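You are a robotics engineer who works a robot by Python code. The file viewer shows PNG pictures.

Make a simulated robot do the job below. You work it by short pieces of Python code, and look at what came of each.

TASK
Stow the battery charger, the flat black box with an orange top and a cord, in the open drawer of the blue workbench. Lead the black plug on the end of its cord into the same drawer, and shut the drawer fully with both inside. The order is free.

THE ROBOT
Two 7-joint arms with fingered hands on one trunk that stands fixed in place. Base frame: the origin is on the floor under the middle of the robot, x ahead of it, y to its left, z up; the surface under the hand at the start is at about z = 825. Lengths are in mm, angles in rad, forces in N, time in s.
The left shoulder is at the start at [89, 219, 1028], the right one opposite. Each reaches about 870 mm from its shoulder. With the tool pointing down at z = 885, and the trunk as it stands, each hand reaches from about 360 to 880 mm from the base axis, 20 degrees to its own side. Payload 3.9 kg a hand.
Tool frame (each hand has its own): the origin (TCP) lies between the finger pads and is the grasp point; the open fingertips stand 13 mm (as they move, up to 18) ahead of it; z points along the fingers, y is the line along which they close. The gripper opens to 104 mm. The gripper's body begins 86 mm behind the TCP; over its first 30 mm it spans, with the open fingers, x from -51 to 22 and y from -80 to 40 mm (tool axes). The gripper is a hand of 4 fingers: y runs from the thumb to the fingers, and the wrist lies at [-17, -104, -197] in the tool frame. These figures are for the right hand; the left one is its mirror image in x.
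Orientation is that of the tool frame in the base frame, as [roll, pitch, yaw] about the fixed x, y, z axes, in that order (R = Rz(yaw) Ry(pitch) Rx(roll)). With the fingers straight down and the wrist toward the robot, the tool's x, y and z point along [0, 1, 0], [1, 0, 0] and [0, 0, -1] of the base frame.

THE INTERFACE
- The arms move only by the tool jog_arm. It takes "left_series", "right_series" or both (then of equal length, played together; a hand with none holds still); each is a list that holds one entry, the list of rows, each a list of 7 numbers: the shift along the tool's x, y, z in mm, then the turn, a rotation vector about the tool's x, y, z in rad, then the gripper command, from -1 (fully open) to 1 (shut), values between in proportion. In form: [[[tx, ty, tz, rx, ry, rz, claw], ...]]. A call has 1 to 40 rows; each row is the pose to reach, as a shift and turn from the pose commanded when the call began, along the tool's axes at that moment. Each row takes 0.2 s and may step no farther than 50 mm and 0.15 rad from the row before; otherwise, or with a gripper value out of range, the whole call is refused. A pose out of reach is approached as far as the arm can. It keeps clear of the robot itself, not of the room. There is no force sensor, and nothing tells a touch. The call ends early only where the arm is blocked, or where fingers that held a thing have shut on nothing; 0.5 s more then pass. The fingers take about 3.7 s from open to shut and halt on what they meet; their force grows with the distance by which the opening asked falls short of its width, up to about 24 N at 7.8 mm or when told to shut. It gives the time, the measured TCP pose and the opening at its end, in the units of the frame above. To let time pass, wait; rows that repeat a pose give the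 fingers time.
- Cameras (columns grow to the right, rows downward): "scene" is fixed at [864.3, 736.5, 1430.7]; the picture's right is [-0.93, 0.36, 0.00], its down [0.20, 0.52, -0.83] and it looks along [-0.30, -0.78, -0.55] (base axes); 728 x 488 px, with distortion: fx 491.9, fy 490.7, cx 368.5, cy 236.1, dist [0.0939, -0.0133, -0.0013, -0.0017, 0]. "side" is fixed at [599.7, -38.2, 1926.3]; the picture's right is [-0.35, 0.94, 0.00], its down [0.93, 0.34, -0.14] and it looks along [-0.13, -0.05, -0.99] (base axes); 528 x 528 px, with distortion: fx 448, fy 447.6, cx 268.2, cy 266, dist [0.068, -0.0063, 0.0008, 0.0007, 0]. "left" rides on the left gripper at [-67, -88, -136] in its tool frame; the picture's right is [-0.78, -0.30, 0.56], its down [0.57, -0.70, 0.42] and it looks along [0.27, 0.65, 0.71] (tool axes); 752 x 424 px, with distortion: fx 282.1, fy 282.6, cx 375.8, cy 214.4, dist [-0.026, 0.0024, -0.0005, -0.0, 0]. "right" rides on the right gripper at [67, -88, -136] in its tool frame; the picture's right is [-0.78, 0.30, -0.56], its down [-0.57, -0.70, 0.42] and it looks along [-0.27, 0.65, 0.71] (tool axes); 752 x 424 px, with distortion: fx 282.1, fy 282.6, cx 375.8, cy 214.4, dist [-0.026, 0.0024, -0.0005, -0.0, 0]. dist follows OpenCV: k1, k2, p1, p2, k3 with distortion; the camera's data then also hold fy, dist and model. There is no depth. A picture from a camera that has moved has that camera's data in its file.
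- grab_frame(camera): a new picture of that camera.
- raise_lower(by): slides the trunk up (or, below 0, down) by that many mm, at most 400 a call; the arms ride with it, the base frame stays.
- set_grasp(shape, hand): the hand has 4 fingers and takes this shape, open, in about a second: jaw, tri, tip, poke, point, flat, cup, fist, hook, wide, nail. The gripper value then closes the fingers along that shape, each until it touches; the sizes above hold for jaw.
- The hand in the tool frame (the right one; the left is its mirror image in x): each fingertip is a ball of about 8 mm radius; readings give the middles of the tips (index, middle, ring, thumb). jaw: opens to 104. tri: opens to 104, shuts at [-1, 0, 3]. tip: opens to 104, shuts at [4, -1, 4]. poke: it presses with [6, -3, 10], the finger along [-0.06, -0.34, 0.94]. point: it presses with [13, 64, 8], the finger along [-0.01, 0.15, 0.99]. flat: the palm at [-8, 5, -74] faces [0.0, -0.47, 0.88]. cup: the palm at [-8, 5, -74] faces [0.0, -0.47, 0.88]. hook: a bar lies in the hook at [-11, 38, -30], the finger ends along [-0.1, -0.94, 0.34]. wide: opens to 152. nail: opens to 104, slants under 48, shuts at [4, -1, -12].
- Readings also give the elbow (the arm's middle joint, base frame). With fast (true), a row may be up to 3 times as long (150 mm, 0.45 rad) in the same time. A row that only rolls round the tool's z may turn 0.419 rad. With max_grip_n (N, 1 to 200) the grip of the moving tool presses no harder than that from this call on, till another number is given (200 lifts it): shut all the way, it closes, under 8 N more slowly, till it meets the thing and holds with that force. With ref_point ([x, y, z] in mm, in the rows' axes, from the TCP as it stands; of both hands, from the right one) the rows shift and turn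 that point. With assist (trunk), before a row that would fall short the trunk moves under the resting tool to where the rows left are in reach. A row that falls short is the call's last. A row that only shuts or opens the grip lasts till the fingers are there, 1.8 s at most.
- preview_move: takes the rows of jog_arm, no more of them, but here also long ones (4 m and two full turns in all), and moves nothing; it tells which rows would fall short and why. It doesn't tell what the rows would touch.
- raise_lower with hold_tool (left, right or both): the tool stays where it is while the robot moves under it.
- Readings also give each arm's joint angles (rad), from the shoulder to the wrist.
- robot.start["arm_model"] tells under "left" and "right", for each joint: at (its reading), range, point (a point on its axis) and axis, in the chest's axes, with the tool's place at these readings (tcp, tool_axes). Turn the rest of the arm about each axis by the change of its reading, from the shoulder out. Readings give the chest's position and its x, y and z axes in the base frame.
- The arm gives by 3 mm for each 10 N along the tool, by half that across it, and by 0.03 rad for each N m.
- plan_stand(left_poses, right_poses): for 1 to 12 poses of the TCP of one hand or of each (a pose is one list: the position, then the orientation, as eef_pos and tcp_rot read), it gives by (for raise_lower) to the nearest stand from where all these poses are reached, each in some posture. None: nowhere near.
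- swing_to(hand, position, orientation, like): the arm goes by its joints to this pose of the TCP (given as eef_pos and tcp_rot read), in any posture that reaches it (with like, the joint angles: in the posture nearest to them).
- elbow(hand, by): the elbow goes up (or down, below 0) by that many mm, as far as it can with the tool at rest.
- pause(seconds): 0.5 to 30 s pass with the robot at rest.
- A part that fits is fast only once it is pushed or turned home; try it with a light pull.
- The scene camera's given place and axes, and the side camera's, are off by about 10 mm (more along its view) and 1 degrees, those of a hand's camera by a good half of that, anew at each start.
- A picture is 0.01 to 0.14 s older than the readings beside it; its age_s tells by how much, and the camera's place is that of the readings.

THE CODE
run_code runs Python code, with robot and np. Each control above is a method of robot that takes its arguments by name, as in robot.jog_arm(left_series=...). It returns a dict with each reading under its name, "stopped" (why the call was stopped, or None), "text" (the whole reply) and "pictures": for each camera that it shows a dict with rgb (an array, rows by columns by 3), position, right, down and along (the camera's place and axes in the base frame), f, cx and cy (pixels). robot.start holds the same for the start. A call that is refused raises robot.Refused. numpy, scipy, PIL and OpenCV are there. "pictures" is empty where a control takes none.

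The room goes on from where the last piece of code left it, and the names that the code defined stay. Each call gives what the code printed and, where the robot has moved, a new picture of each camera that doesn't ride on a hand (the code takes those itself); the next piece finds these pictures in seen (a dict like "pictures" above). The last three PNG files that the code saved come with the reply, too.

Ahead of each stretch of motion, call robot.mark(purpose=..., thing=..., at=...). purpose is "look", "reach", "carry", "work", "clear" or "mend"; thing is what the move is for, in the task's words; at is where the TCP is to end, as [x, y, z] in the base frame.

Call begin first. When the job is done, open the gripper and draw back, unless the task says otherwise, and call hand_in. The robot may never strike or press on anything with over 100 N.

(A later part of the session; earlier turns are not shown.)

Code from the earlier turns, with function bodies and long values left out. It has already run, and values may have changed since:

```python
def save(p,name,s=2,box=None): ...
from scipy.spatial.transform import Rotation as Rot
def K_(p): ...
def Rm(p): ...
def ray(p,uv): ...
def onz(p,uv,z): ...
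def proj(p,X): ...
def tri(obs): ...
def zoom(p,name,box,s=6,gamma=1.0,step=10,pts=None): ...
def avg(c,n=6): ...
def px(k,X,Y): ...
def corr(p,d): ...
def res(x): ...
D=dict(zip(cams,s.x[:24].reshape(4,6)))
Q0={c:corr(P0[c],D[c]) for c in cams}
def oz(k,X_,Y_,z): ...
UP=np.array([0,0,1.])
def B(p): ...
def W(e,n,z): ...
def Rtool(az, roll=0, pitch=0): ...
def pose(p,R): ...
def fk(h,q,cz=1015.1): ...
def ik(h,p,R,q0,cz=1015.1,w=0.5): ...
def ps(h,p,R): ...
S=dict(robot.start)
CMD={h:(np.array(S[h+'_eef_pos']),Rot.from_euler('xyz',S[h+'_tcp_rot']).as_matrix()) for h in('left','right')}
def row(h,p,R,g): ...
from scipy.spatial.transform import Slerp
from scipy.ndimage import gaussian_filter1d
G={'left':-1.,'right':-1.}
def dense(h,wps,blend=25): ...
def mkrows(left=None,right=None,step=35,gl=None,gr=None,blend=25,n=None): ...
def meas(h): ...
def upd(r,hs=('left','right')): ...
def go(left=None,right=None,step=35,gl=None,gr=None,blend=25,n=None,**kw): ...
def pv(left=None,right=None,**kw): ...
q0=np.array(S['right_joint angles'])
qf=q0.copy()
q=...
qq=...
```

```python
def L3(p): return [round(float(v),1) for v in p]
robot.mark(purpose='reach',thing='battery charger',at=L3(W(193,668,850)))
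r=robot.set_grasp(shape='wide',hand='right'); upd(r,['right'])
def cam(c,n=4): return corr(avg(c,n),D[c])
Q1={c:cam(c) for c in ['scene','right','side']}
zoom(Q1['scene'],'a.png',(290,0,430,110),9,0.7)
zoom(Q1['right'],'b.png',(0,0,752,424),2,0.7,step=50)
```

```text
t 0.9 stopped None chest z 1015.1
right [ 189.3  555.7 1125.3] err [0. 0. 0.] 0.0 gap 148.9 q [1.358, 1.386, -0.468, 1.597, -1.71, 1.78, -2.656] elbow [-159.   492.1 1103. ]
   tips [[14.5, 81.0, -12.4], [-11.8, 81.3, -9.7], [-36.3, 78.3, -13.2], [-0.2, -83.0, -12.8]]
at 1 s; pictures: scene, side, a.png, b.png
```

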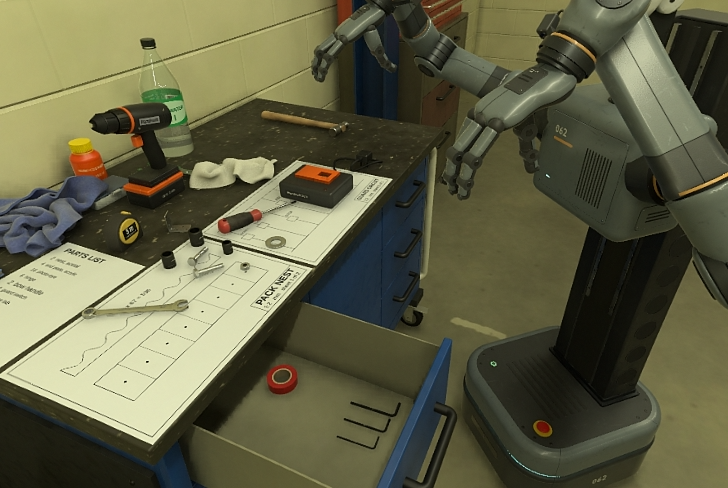

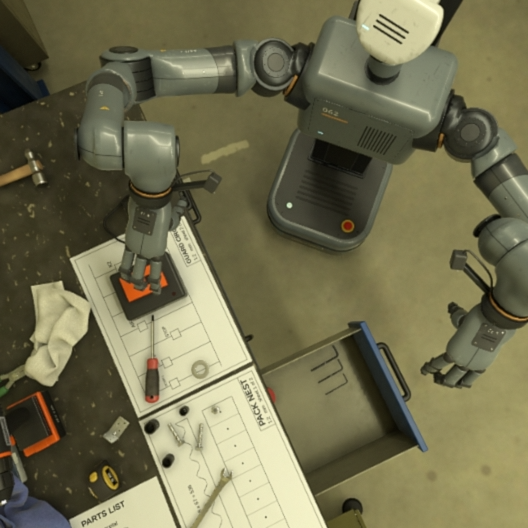

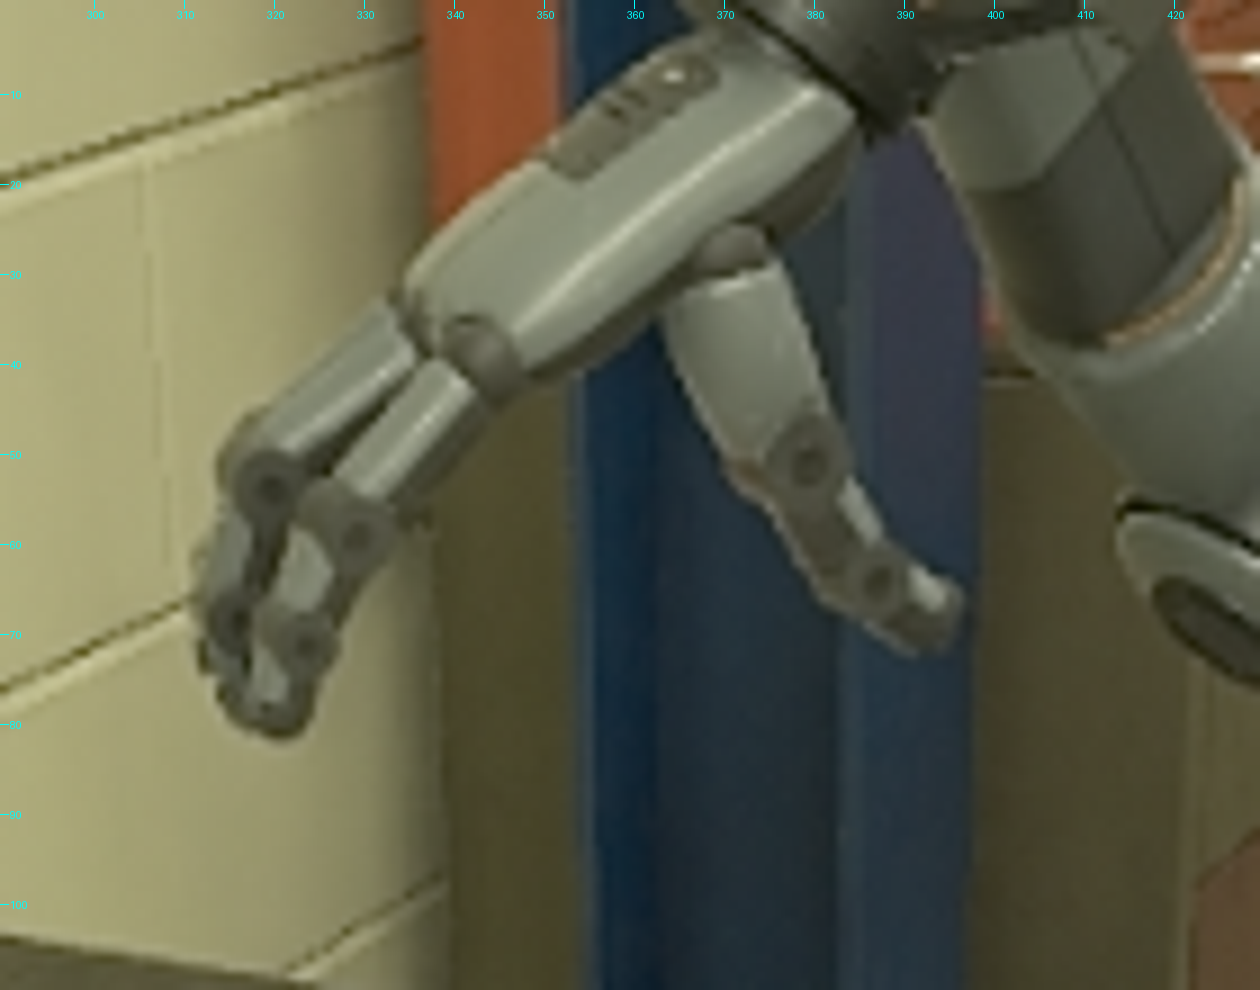

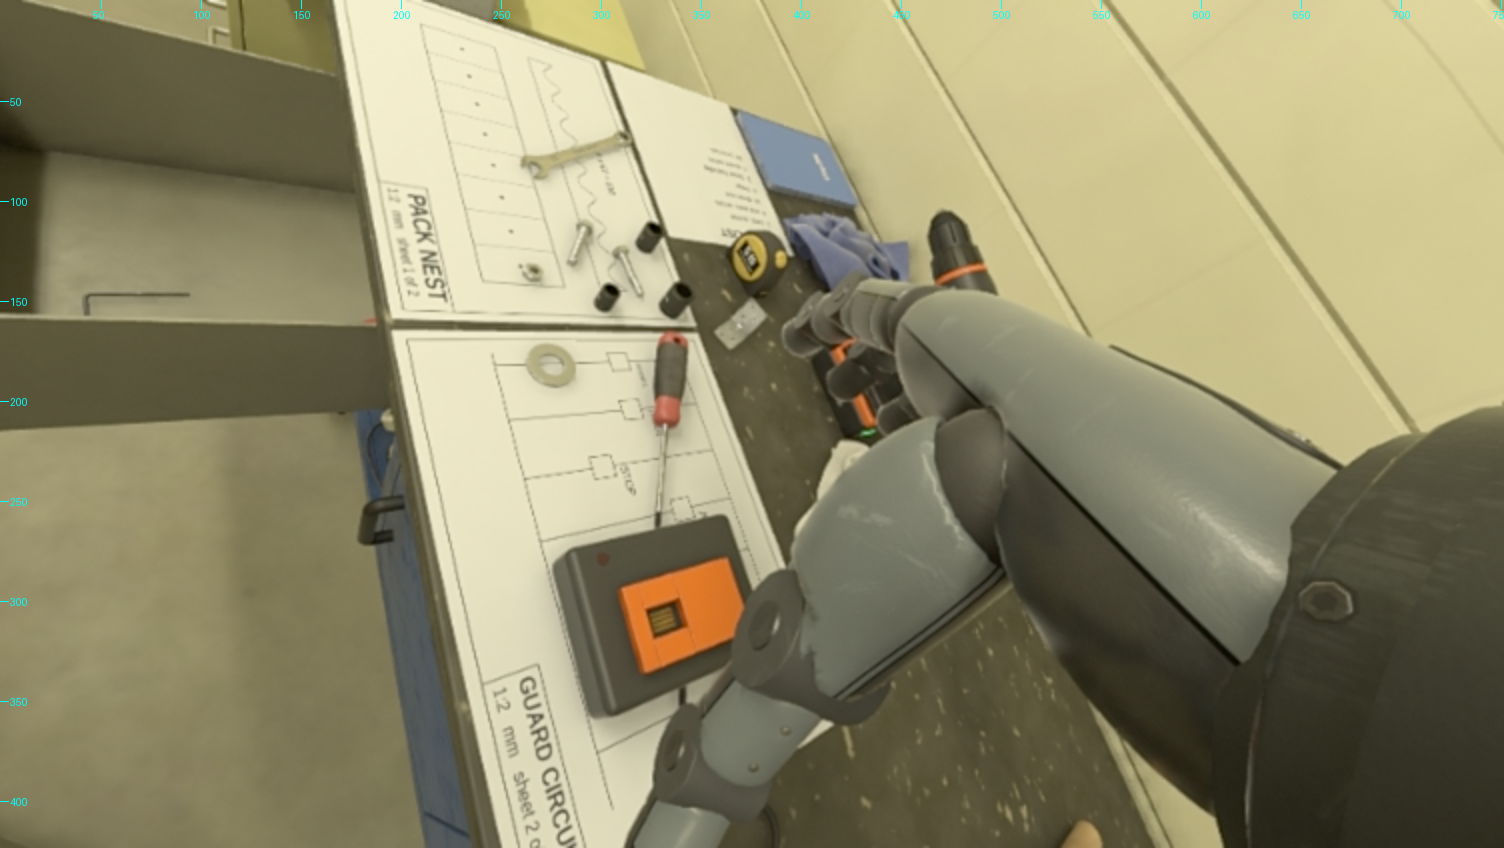

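```python
for z in (830,840,850): print(B(onz(Q1['right'],(340.7,346),z)))
def box_pts(e0,e1,n0,n1,z0,z1): return np.array([W(a,b,c) for a in(e0,e1) for b in (n0,n1) for c in (z0,z1)])
bp=box_pts(134,251,597,740,826.5,869.5)
zoom(Q1['right'],'a.png',(260,240,400,380),8,0.7,pts=proj(Q1['right'],bp))
zoom(Q1['scene'],'b.png',(270,150,360,215),12,0.7,pts=proj(Q1['scene'],bp))
def tipsW(h):
    p,R=meas(h); return p+np.array(S[h+'_fingertips'])@R.T
zoom(Q1['scene'],'c.png',(300,30,560,210),5,0.7,pts=proj(Q1['scene'],np.r_[tipsW('right'),tipsW('left')]))
pv(right=[(W(193,668,950),Rtool(179.9)),(W(193,668,850),Rtool(179.9)),(W(193,668,880),Rtool(179.9)),(W(250,575,880),Rtool(215)),(W(250,575,850),Rtool(215)),(W(250,575,950),Rtool(215))])
qq=np.array(S['right_joint angles'])
for p,R,cz in [(W(193,620,1000),Rtool(110),1015),(W(193,668,950),Rtool(180),1015),(W(193,668,850),Rtool(180),1015),(W(250,575,850),Rtool(215),1015),(W(250,575,930),Rtool(215),1015),(W(100,600,930),Rtool(150),1015),(W(-14,633,850),Rtool(90),1015),(W(400,430,950),Rtool(70),1015),(W(600,404,640),Rtool(45),900)]:
    qq,err=ik('right',p,R,qq,cz); print(qq,round(err,2),B(fk('right',qq,cz)[2][3]))
```

```text
[125.1 669.6 830. ]
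[126.3 664.4 840. ]
[127.4 659.2 850. ]
right hand would fall short: row 37, 38, 39, 40 (row 37: joint 3, 6 at its end (1 is at the shoulder); short by 8.0 mm and 0.0 rad; another posture of the arm reaches the last pose; with assist the robot looks for a place from which the rows are in reach)
right fingertips at the last pose, as now bent (base frame): [[507.0, -256.0, 963.0], [502.0, -231.0, 961.0], [500.0, -205.0, 963.0], [666.0, -213.0, 963.0]]
[ 1.496  1.286 -0.962  1.57  -2.048  2.007 -1.617] 0.0 [-116.7  498.  1103.9]
[ 1.985  0.833 -2.234  0.742 -1.161  2.007 -0.806] 0.01 [  16.4  455.7 1164.4]
[ 1.847  0.827 -2.226  0.83  -1.142  1.841 -0.691] 0.0 [  17.9  470.5 1128.5]
[ 1.786  0.721 -2.143  0.771 -0.777  1.973  0.007] 0.0 [  45.7  463.5 1108. ]
[ 2.049  0.657 -2.566  0.791 -0.449  2.007 -0.124] 2.96 [  55.1  431.7 1169.5]
[ 2.488  1.227 -2.566  1.661 -1.314  1.643 -0.903] 0.0 [-121.   423.8 1242.8]
[ 2.208  2.259 -2.189  2.117 -2.048  1.28  -2.044] 0.0 [-333.9  369.3 1065.6]
[ 2.128  0.804 -1.766  1.497 -1.576  1.37  -1.625] 0.0 [  23.2  423.9 1209.3]
[ 1.671 -0.005 -1.745  0.369 -1.582  0.918 -2.298] 0.01 [180.  323.5 908.3]
at 1 s; pictures: scene, side, a.png, b.png, c.png
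```

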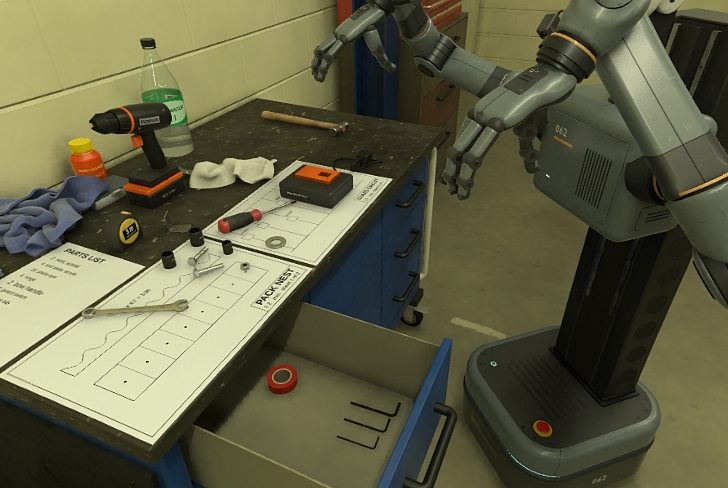

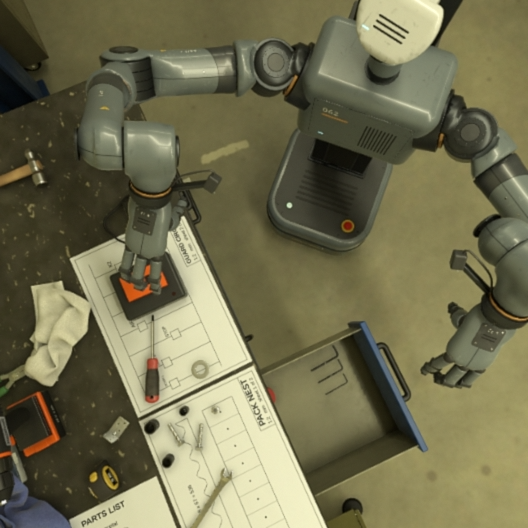

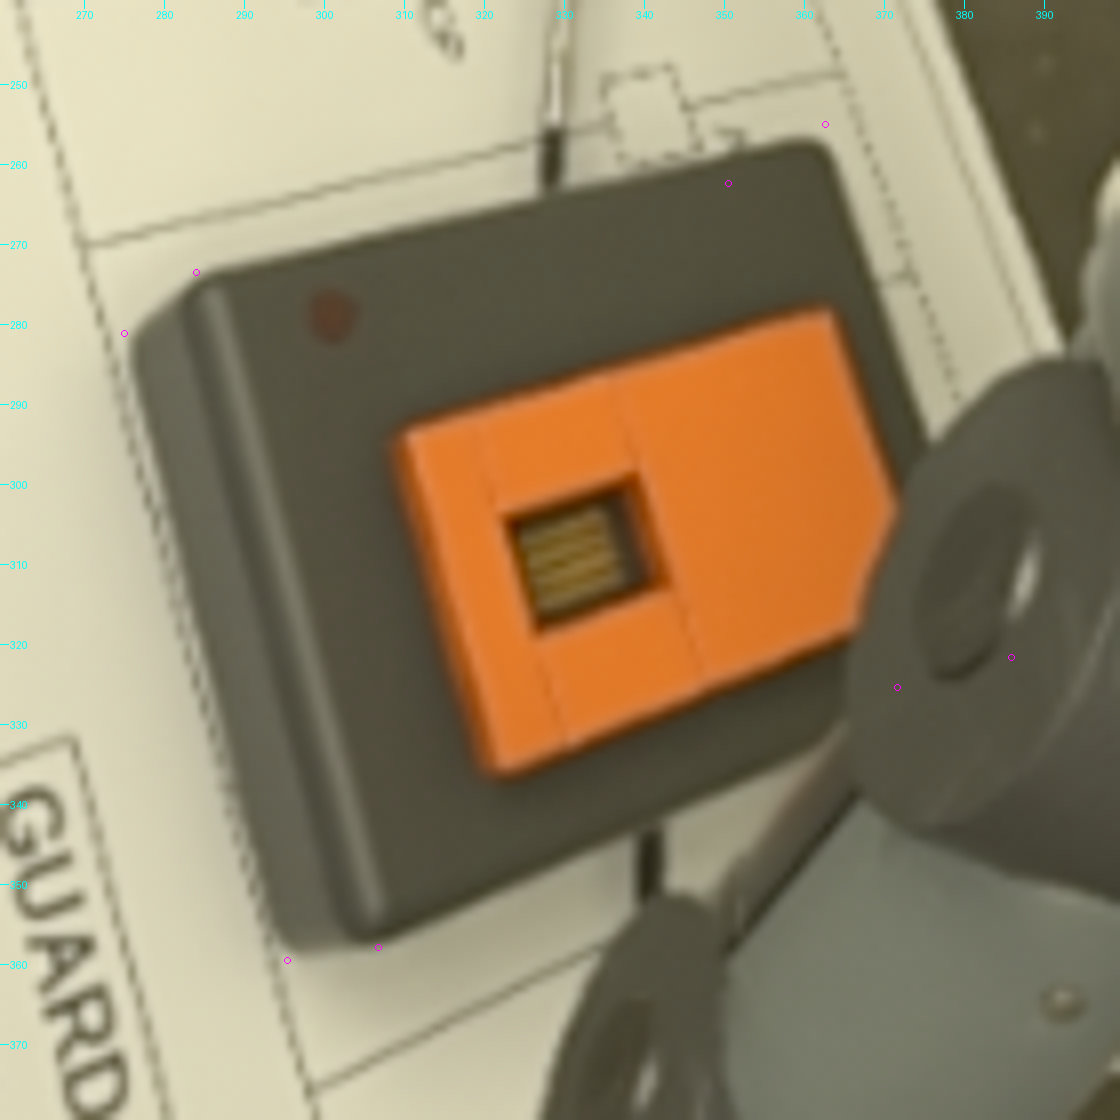

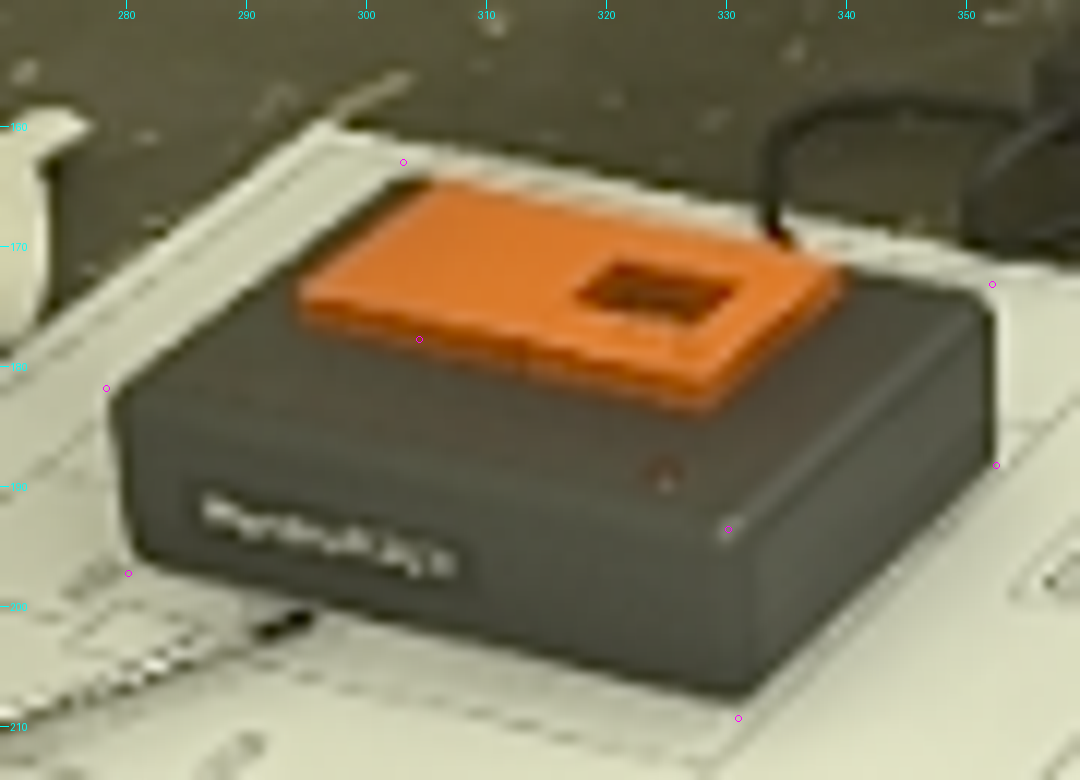

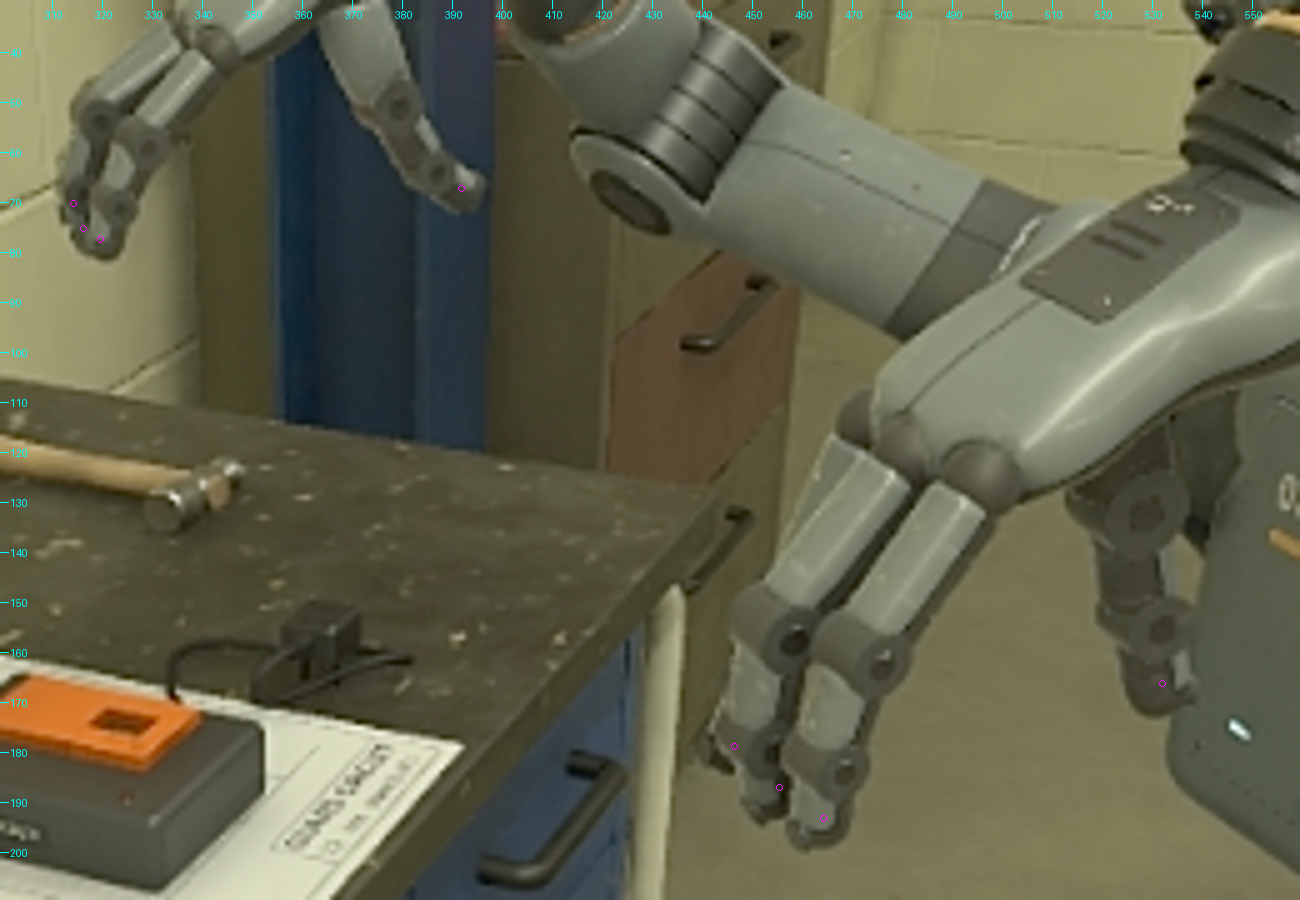

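```python
def pvl(left=None,right=None):
    kw={h+'_series':[[row(h,p,R,G[h]) for p,R in w]] for h,w in(('left',left),('right',right)) if w}
    r=robot.preview_move(**kw); print('\n'.join(l for l in r['text'].split('\n') if 'fingertips' not in l)); return r
for ec,nc,a in [(250,572,25),(270,572,25),(250,572,30),(270,568,20)]:
    print(ec,nc,a)
    c=W(ec,nc,0); Rr=Rtool(180+a); Rl=Rtool(a); pr=c+5.5*Rr[:,0]; pl=c-5.5*Rl[:,0]
    rw=[(W(193,650,990),Rtool(125)),(W(193,674,910),Rtool(180)),(W(193,674,852),Rtool(180)),(W(193,674,872),Rtool(180)),(pr+872*UP,Rr),(pr+852*UP,Rr),(pr+895*UP,Rr),(W(100,610,910),Rtool(150)),(W(-14,633,910),Rtool(90)),(W(-14,633,910),Rtool(90)),(W(-14,633,850),Rtool(90)),(W(30,580,950),Rtool(90)),(W(200,430,960),Rtool(80)),(W(420,420,950),Rtool(60))]
    lw=[CMD['left']]*9+[(pl+910*UP,Rl),(pl+852*UP,Rl),(W(ec+40,nc-50,950),Rl),(W(500,400,960),Rtool(15)),(W(715,360,920),Rtool(0))]
    r=pvl(lw,rw)
print(r.keys())
```

```text
250 572 25
every row is in reach
270 572 25
every row is in reach
250 572 30
every row is in reach
270 568 20
every row is in reach
dict_keys(['stopped', 'text', 'every row is in reach', 'left fingertips at the last pose, as now bent (base frame)', 'right fingertips at the last pose, as now bent (base frame)', 'pictures'])
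at 1 s; pictures: scene, side
```

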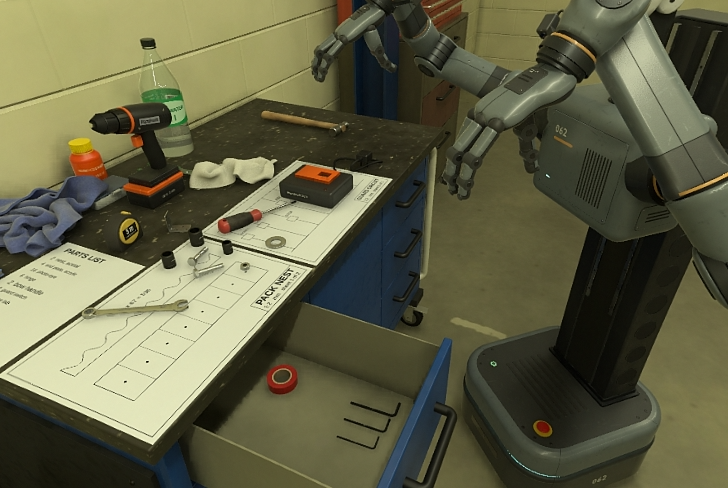

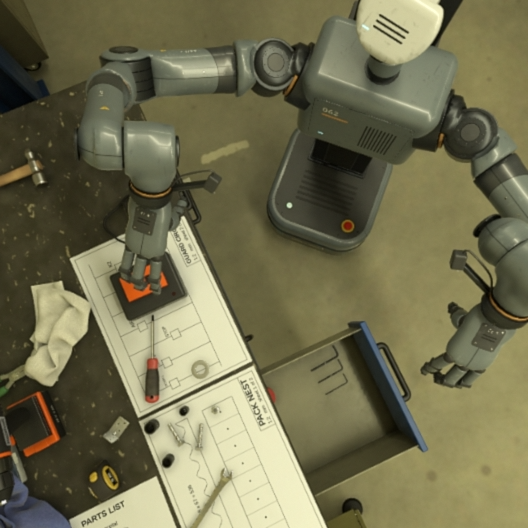

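```python
robot.mark(purpose='reach',thing='battery charger',at=L3(W(192.5,674,852)))
r=go(right=[(W(192,640,985),Rtool(125)),(W(192.5,674,905),Rtool(180))],gr=-0.8,step=38,blend=60)
Q2={c:cam(c) for c in ['scene','right','side']}
zoom(Q2['right'],'a.png',(0,0,752,424),2,0.7,step=50,pts=proj(Q2['right'],np.r_[bp,tipsW('right')]))
zoom(Q2['scene'],'b.png',(240,80,410,220),7,0.6,pts=proj(Q2['scene'],tipsW('right')))
zoom(Q2['side'],'c.png',(60,150,220,340),6,0.6)
```

```text
t 6.2 stopped None chest z 1015.5
right [193.7 675.1 906.3] err [1.2 1.1 1.3] 0.004 gap 136.2 q [1.82, 0.869, -1.962, 0.752, -1.368, 2.014, -0.749] elbow [  12.4  476.  1127.3]
   tips [[14.6, 75.1, -7.8], [-11.0, 77.1, -6.3], [-36.1, 76.0, -10.1], [-0.1, -77.3, -8.0]]
at 6 s; pictures: scene, side, a.png, b.png, c.png
```

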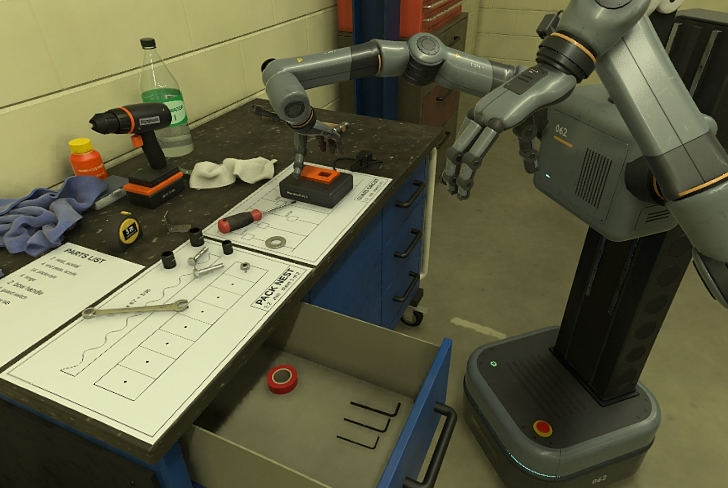

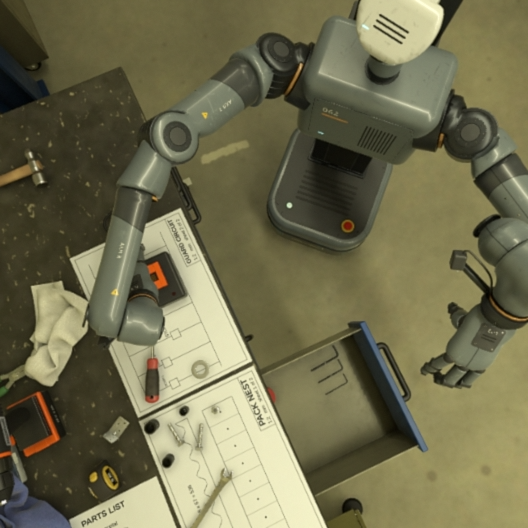

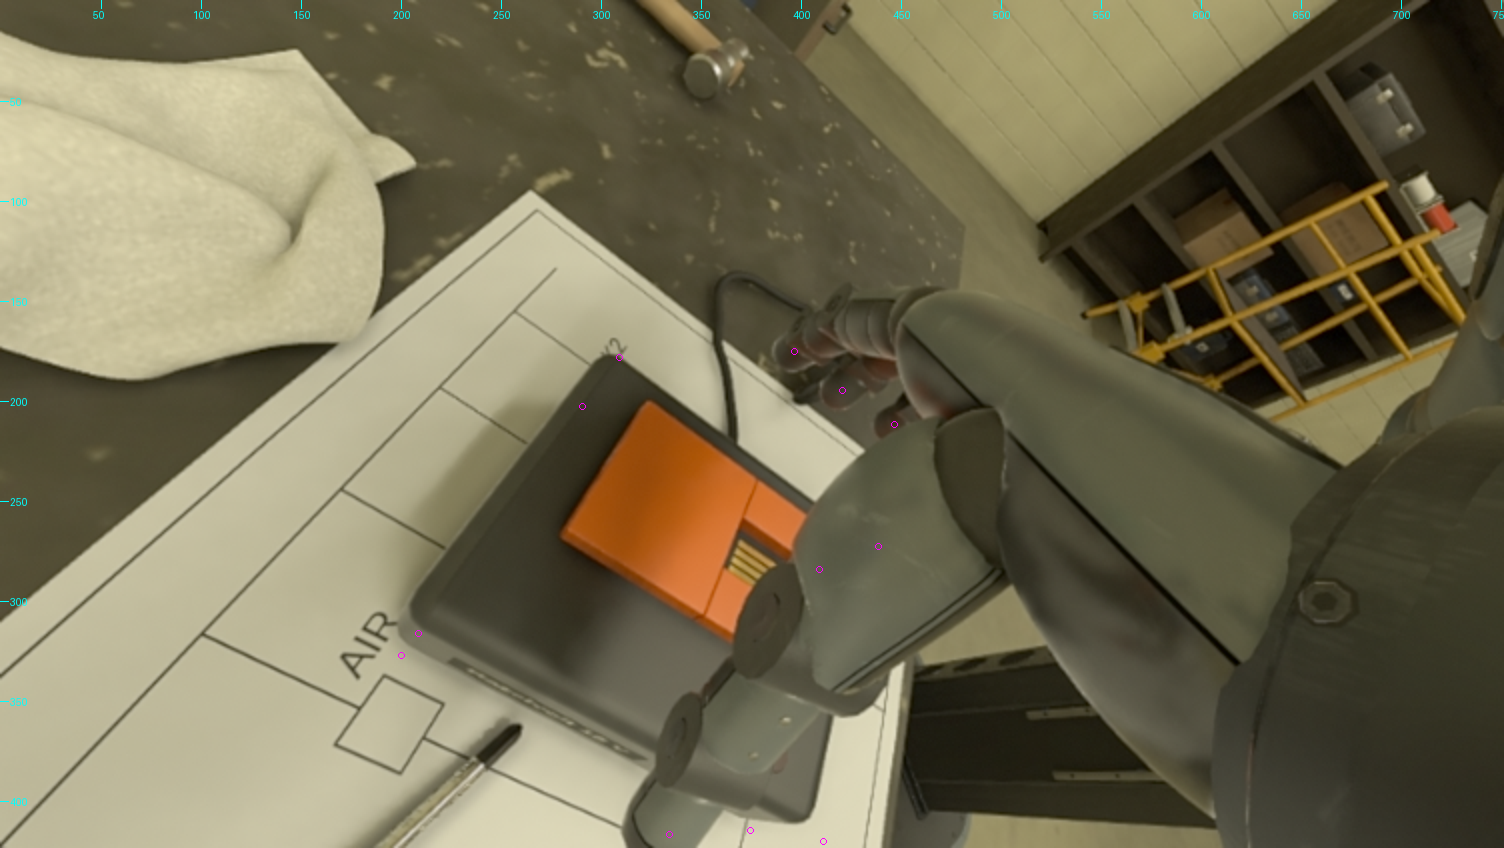

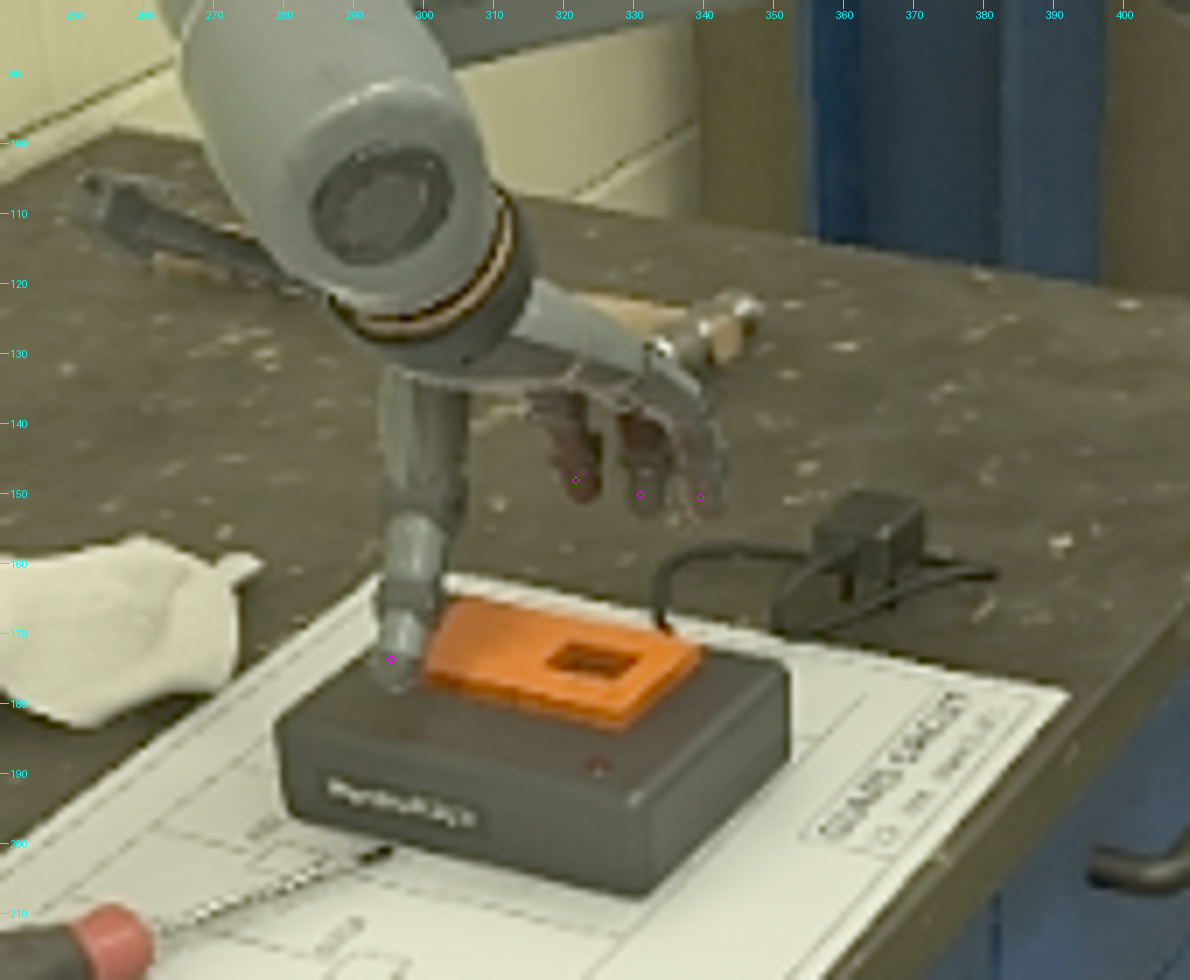

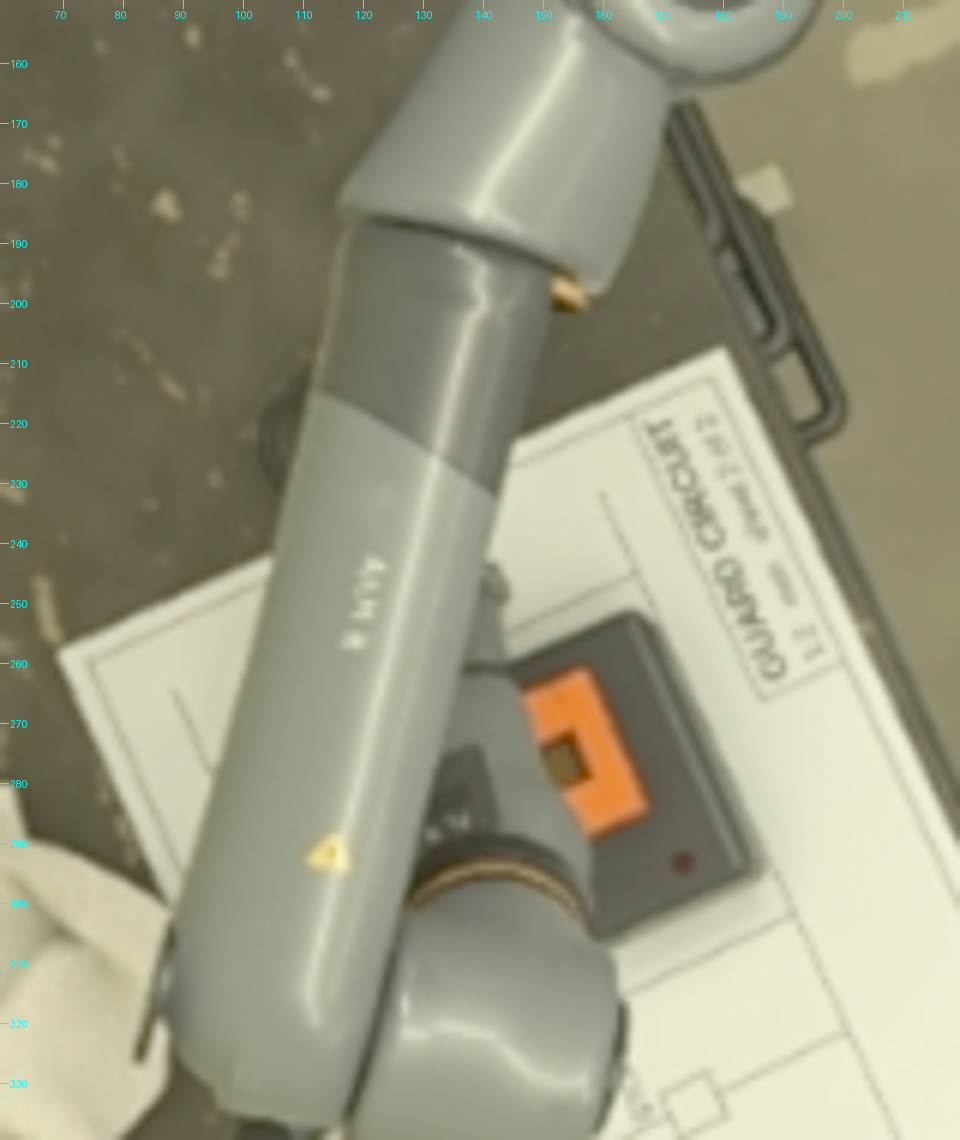

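```python
def hz(p,X_,Y_,z,s=2,b=(0,0)): return B(onz(p,(X_/s+b[0]-.5,Y_/s+b[1]-.5),z))
print(hz(Q2['right'],561,535,878),hz(Q2['right'],648,400,878),hz(Q2['right'],531,190,826.3),hz(Q2['right'],520,727,828))
r=go(right=[(W(191,674,855),Rtool(180))],step=15)
r=go(right=[CMD['right']],gr=1,n=1)
Q3={c:cam(c) for c in ['scene','right']}
zoom(Q3['right'],'a.png',(0,0,752,424),2,0.7,step=50,pts=proj(Q3['right'],np.r_[bp,tipsW('right')]))
zoom(Q3['scene'],'b.png',(240,110,410,230),7,0.6,pts=proj(Q3['scene'],tipsW('right')))
print([B(t) for t in tipsW('right')])
```

```text
[211.7 723.3 878. ] [149.9 722.7 878. ] [ 41.4 825.4 826.3] [254.1 695.7 828. ]
t 7.6 stopped None chest z 1015.5
right [190.2 674.6 855.3] err [-0.8  0.6  0.3] 0.005 gap 136.2 q [1.744, 0.873, -1.953, 0.798, -1.367, 1.936, -0.695] elbow [   9.7  480.2 1110.6]
   tips [[14.6, 75.1, -7.8], [-11.0, 77.1, -6.3], [-36.1, 76.0, -10.1], [-0.1, -77.3, -8.0]]
t 9.3 stopped None chest z 1015.5
right [190.5 673.6 857.6] err [-0.5 -0.4  2.6] 0.005 gap 125.0 q [1.745, 0.876, -1.953, 0.801, -1.368, 1.936, -0.691] elbow [   4.4  480.7 1109.1]
   tips [[12.8, 66.3, -2.0], [-11.2, 63.8, 1.3], [-34.6, 64.5, -2.0], [-1.4, -71.1, -3.7]]
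[array([124.2, 686.7, 859.6]), array([126.6, 662.7, 856.2]), array([125.8, 639.3, 859.5]), array([261.6, 671.9, 861.3])]
at 9 s; pictures: scene, side, a.png, b.png
```

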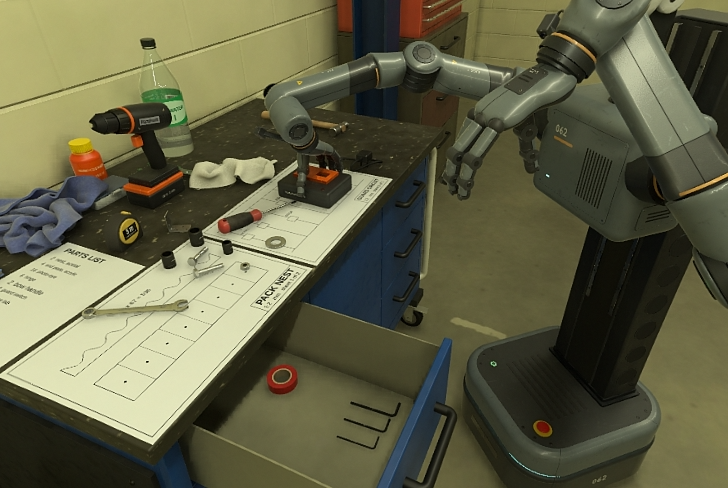

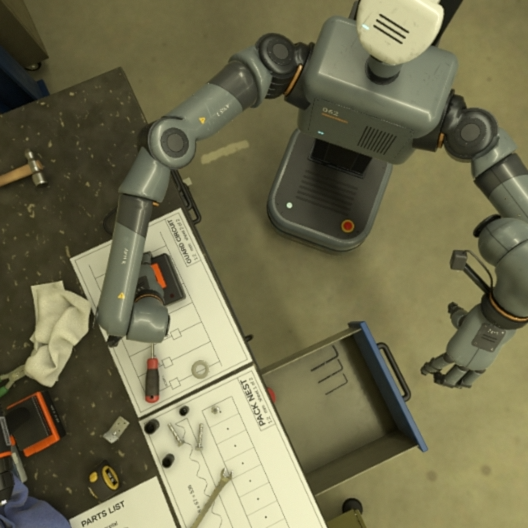

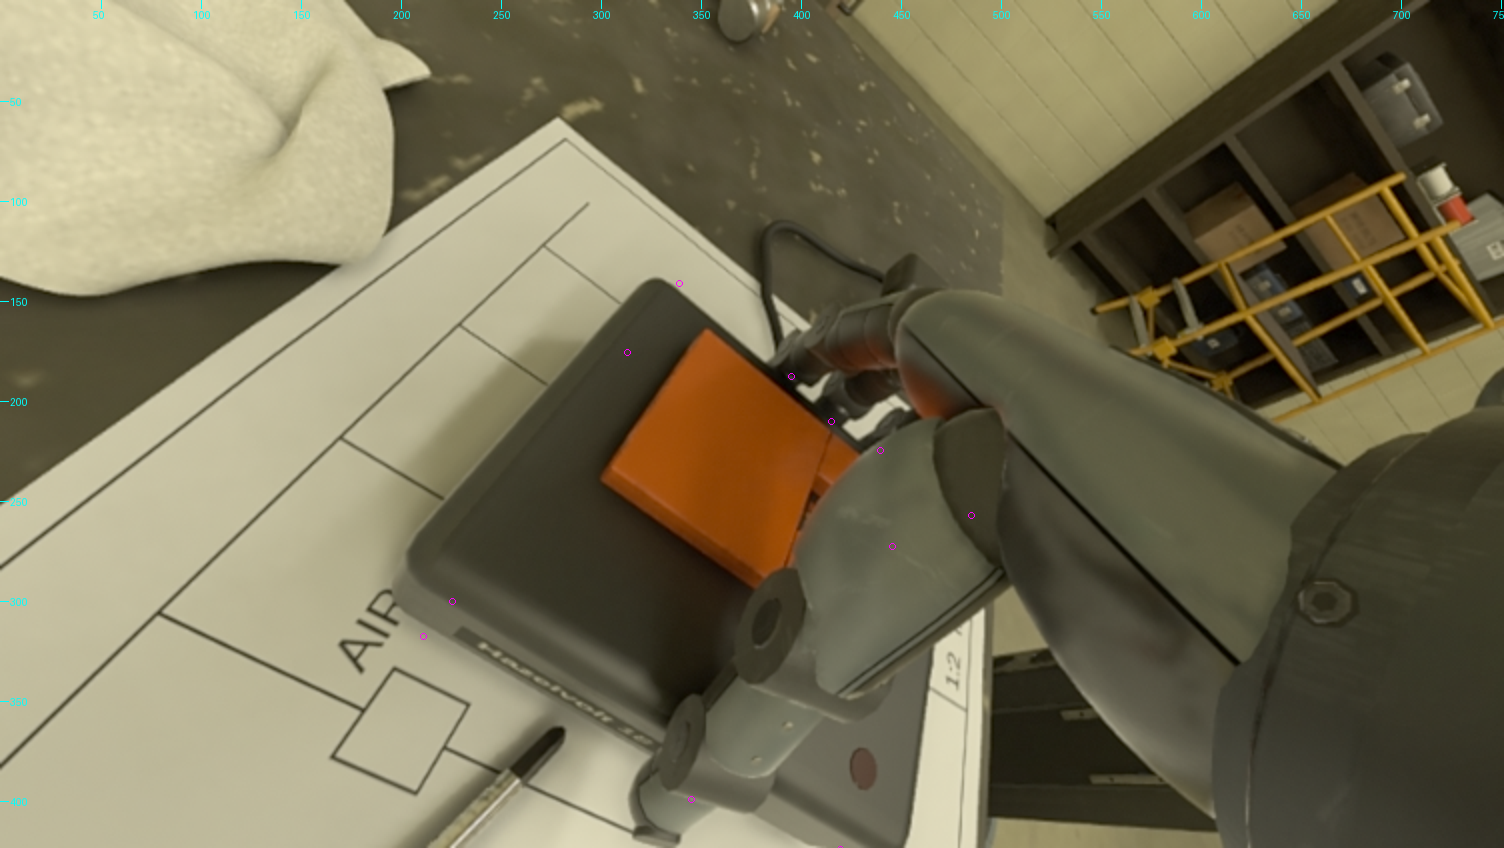

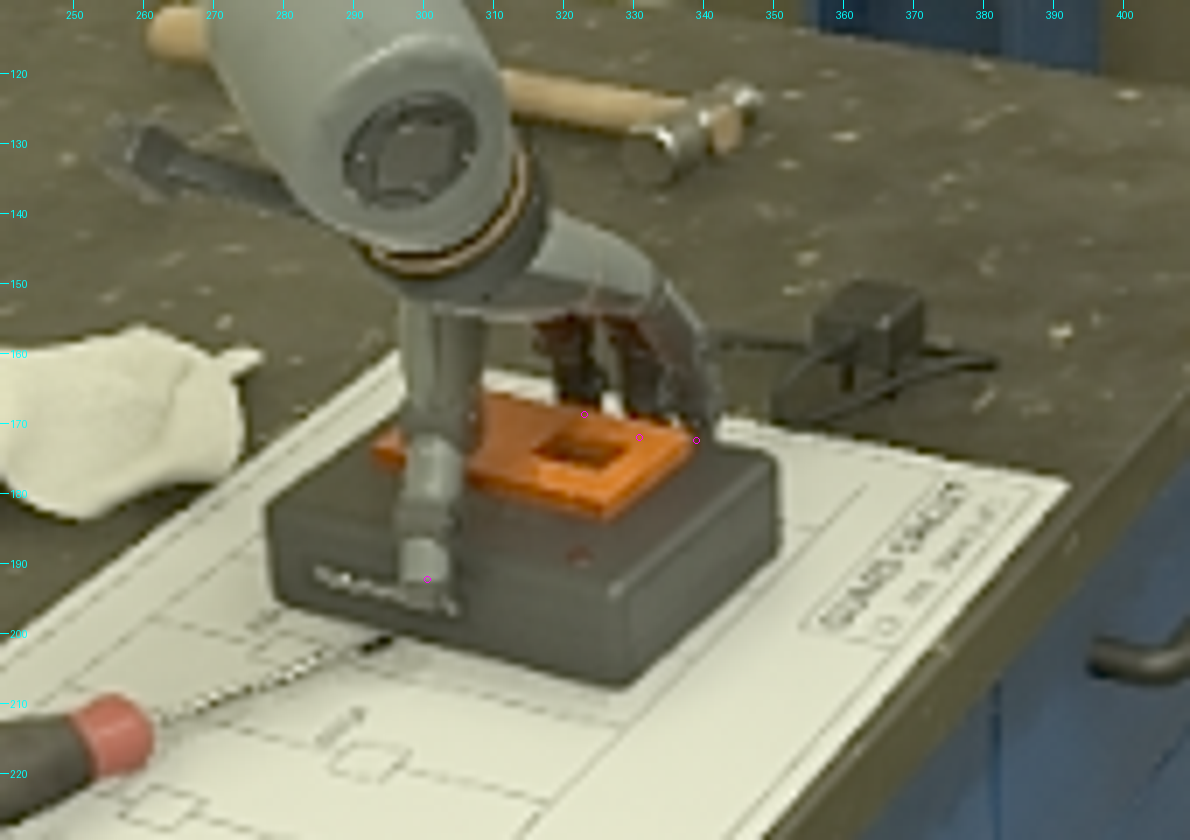

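```python
print(hz(Q3['right'],602,477,878),hz(Q3['right'],706,328,878),hz(Q3['right'],558,117,826.3),hz(Q3['right'],863,768,870))
robot.mark(purpose='carry',thing='battery charger',at=L3(W(256,575,856)))
r=go(right=[(W(191,672,877),Rtool(180))],step=8)
Q4={c:cam(c,1) for c in ['scene','right']}
zoom(Q4['right'],'a.png',(0,0,752,424),2,0.7,step=50,pts=proj(Q4['right'],tipsW('right')))
zoom(Q4['scene'],'b.png',(240,110,410,230),7,0.6,pts=proj(Q4['scene'],tipsW('right')))
```

```text
[214.6 728.9 878. ] [152.5 726.2 878. ] [ 45.  825.5 826.3] [239.7 631.7 870. ]
t 10.6 stopped None chest z 1015.5
right [191.1 673.  875.8] err [ 0.1  1.  -1.2] 0.004 gap 124.2 q [1.777, 0.883, -1.948, 0.801, -1.37, 1.97, -0.705] elbow [   5.8  481.7 1119.1]
   tips [[12.9, 66.5, -2.6], [-11.2, 63.8, 1.3], [-35.5, 63.6, -1.3], [-0.6, -69.3, -4.6]]
at 11 s; pictures: scene, side, a.png, b.png
```

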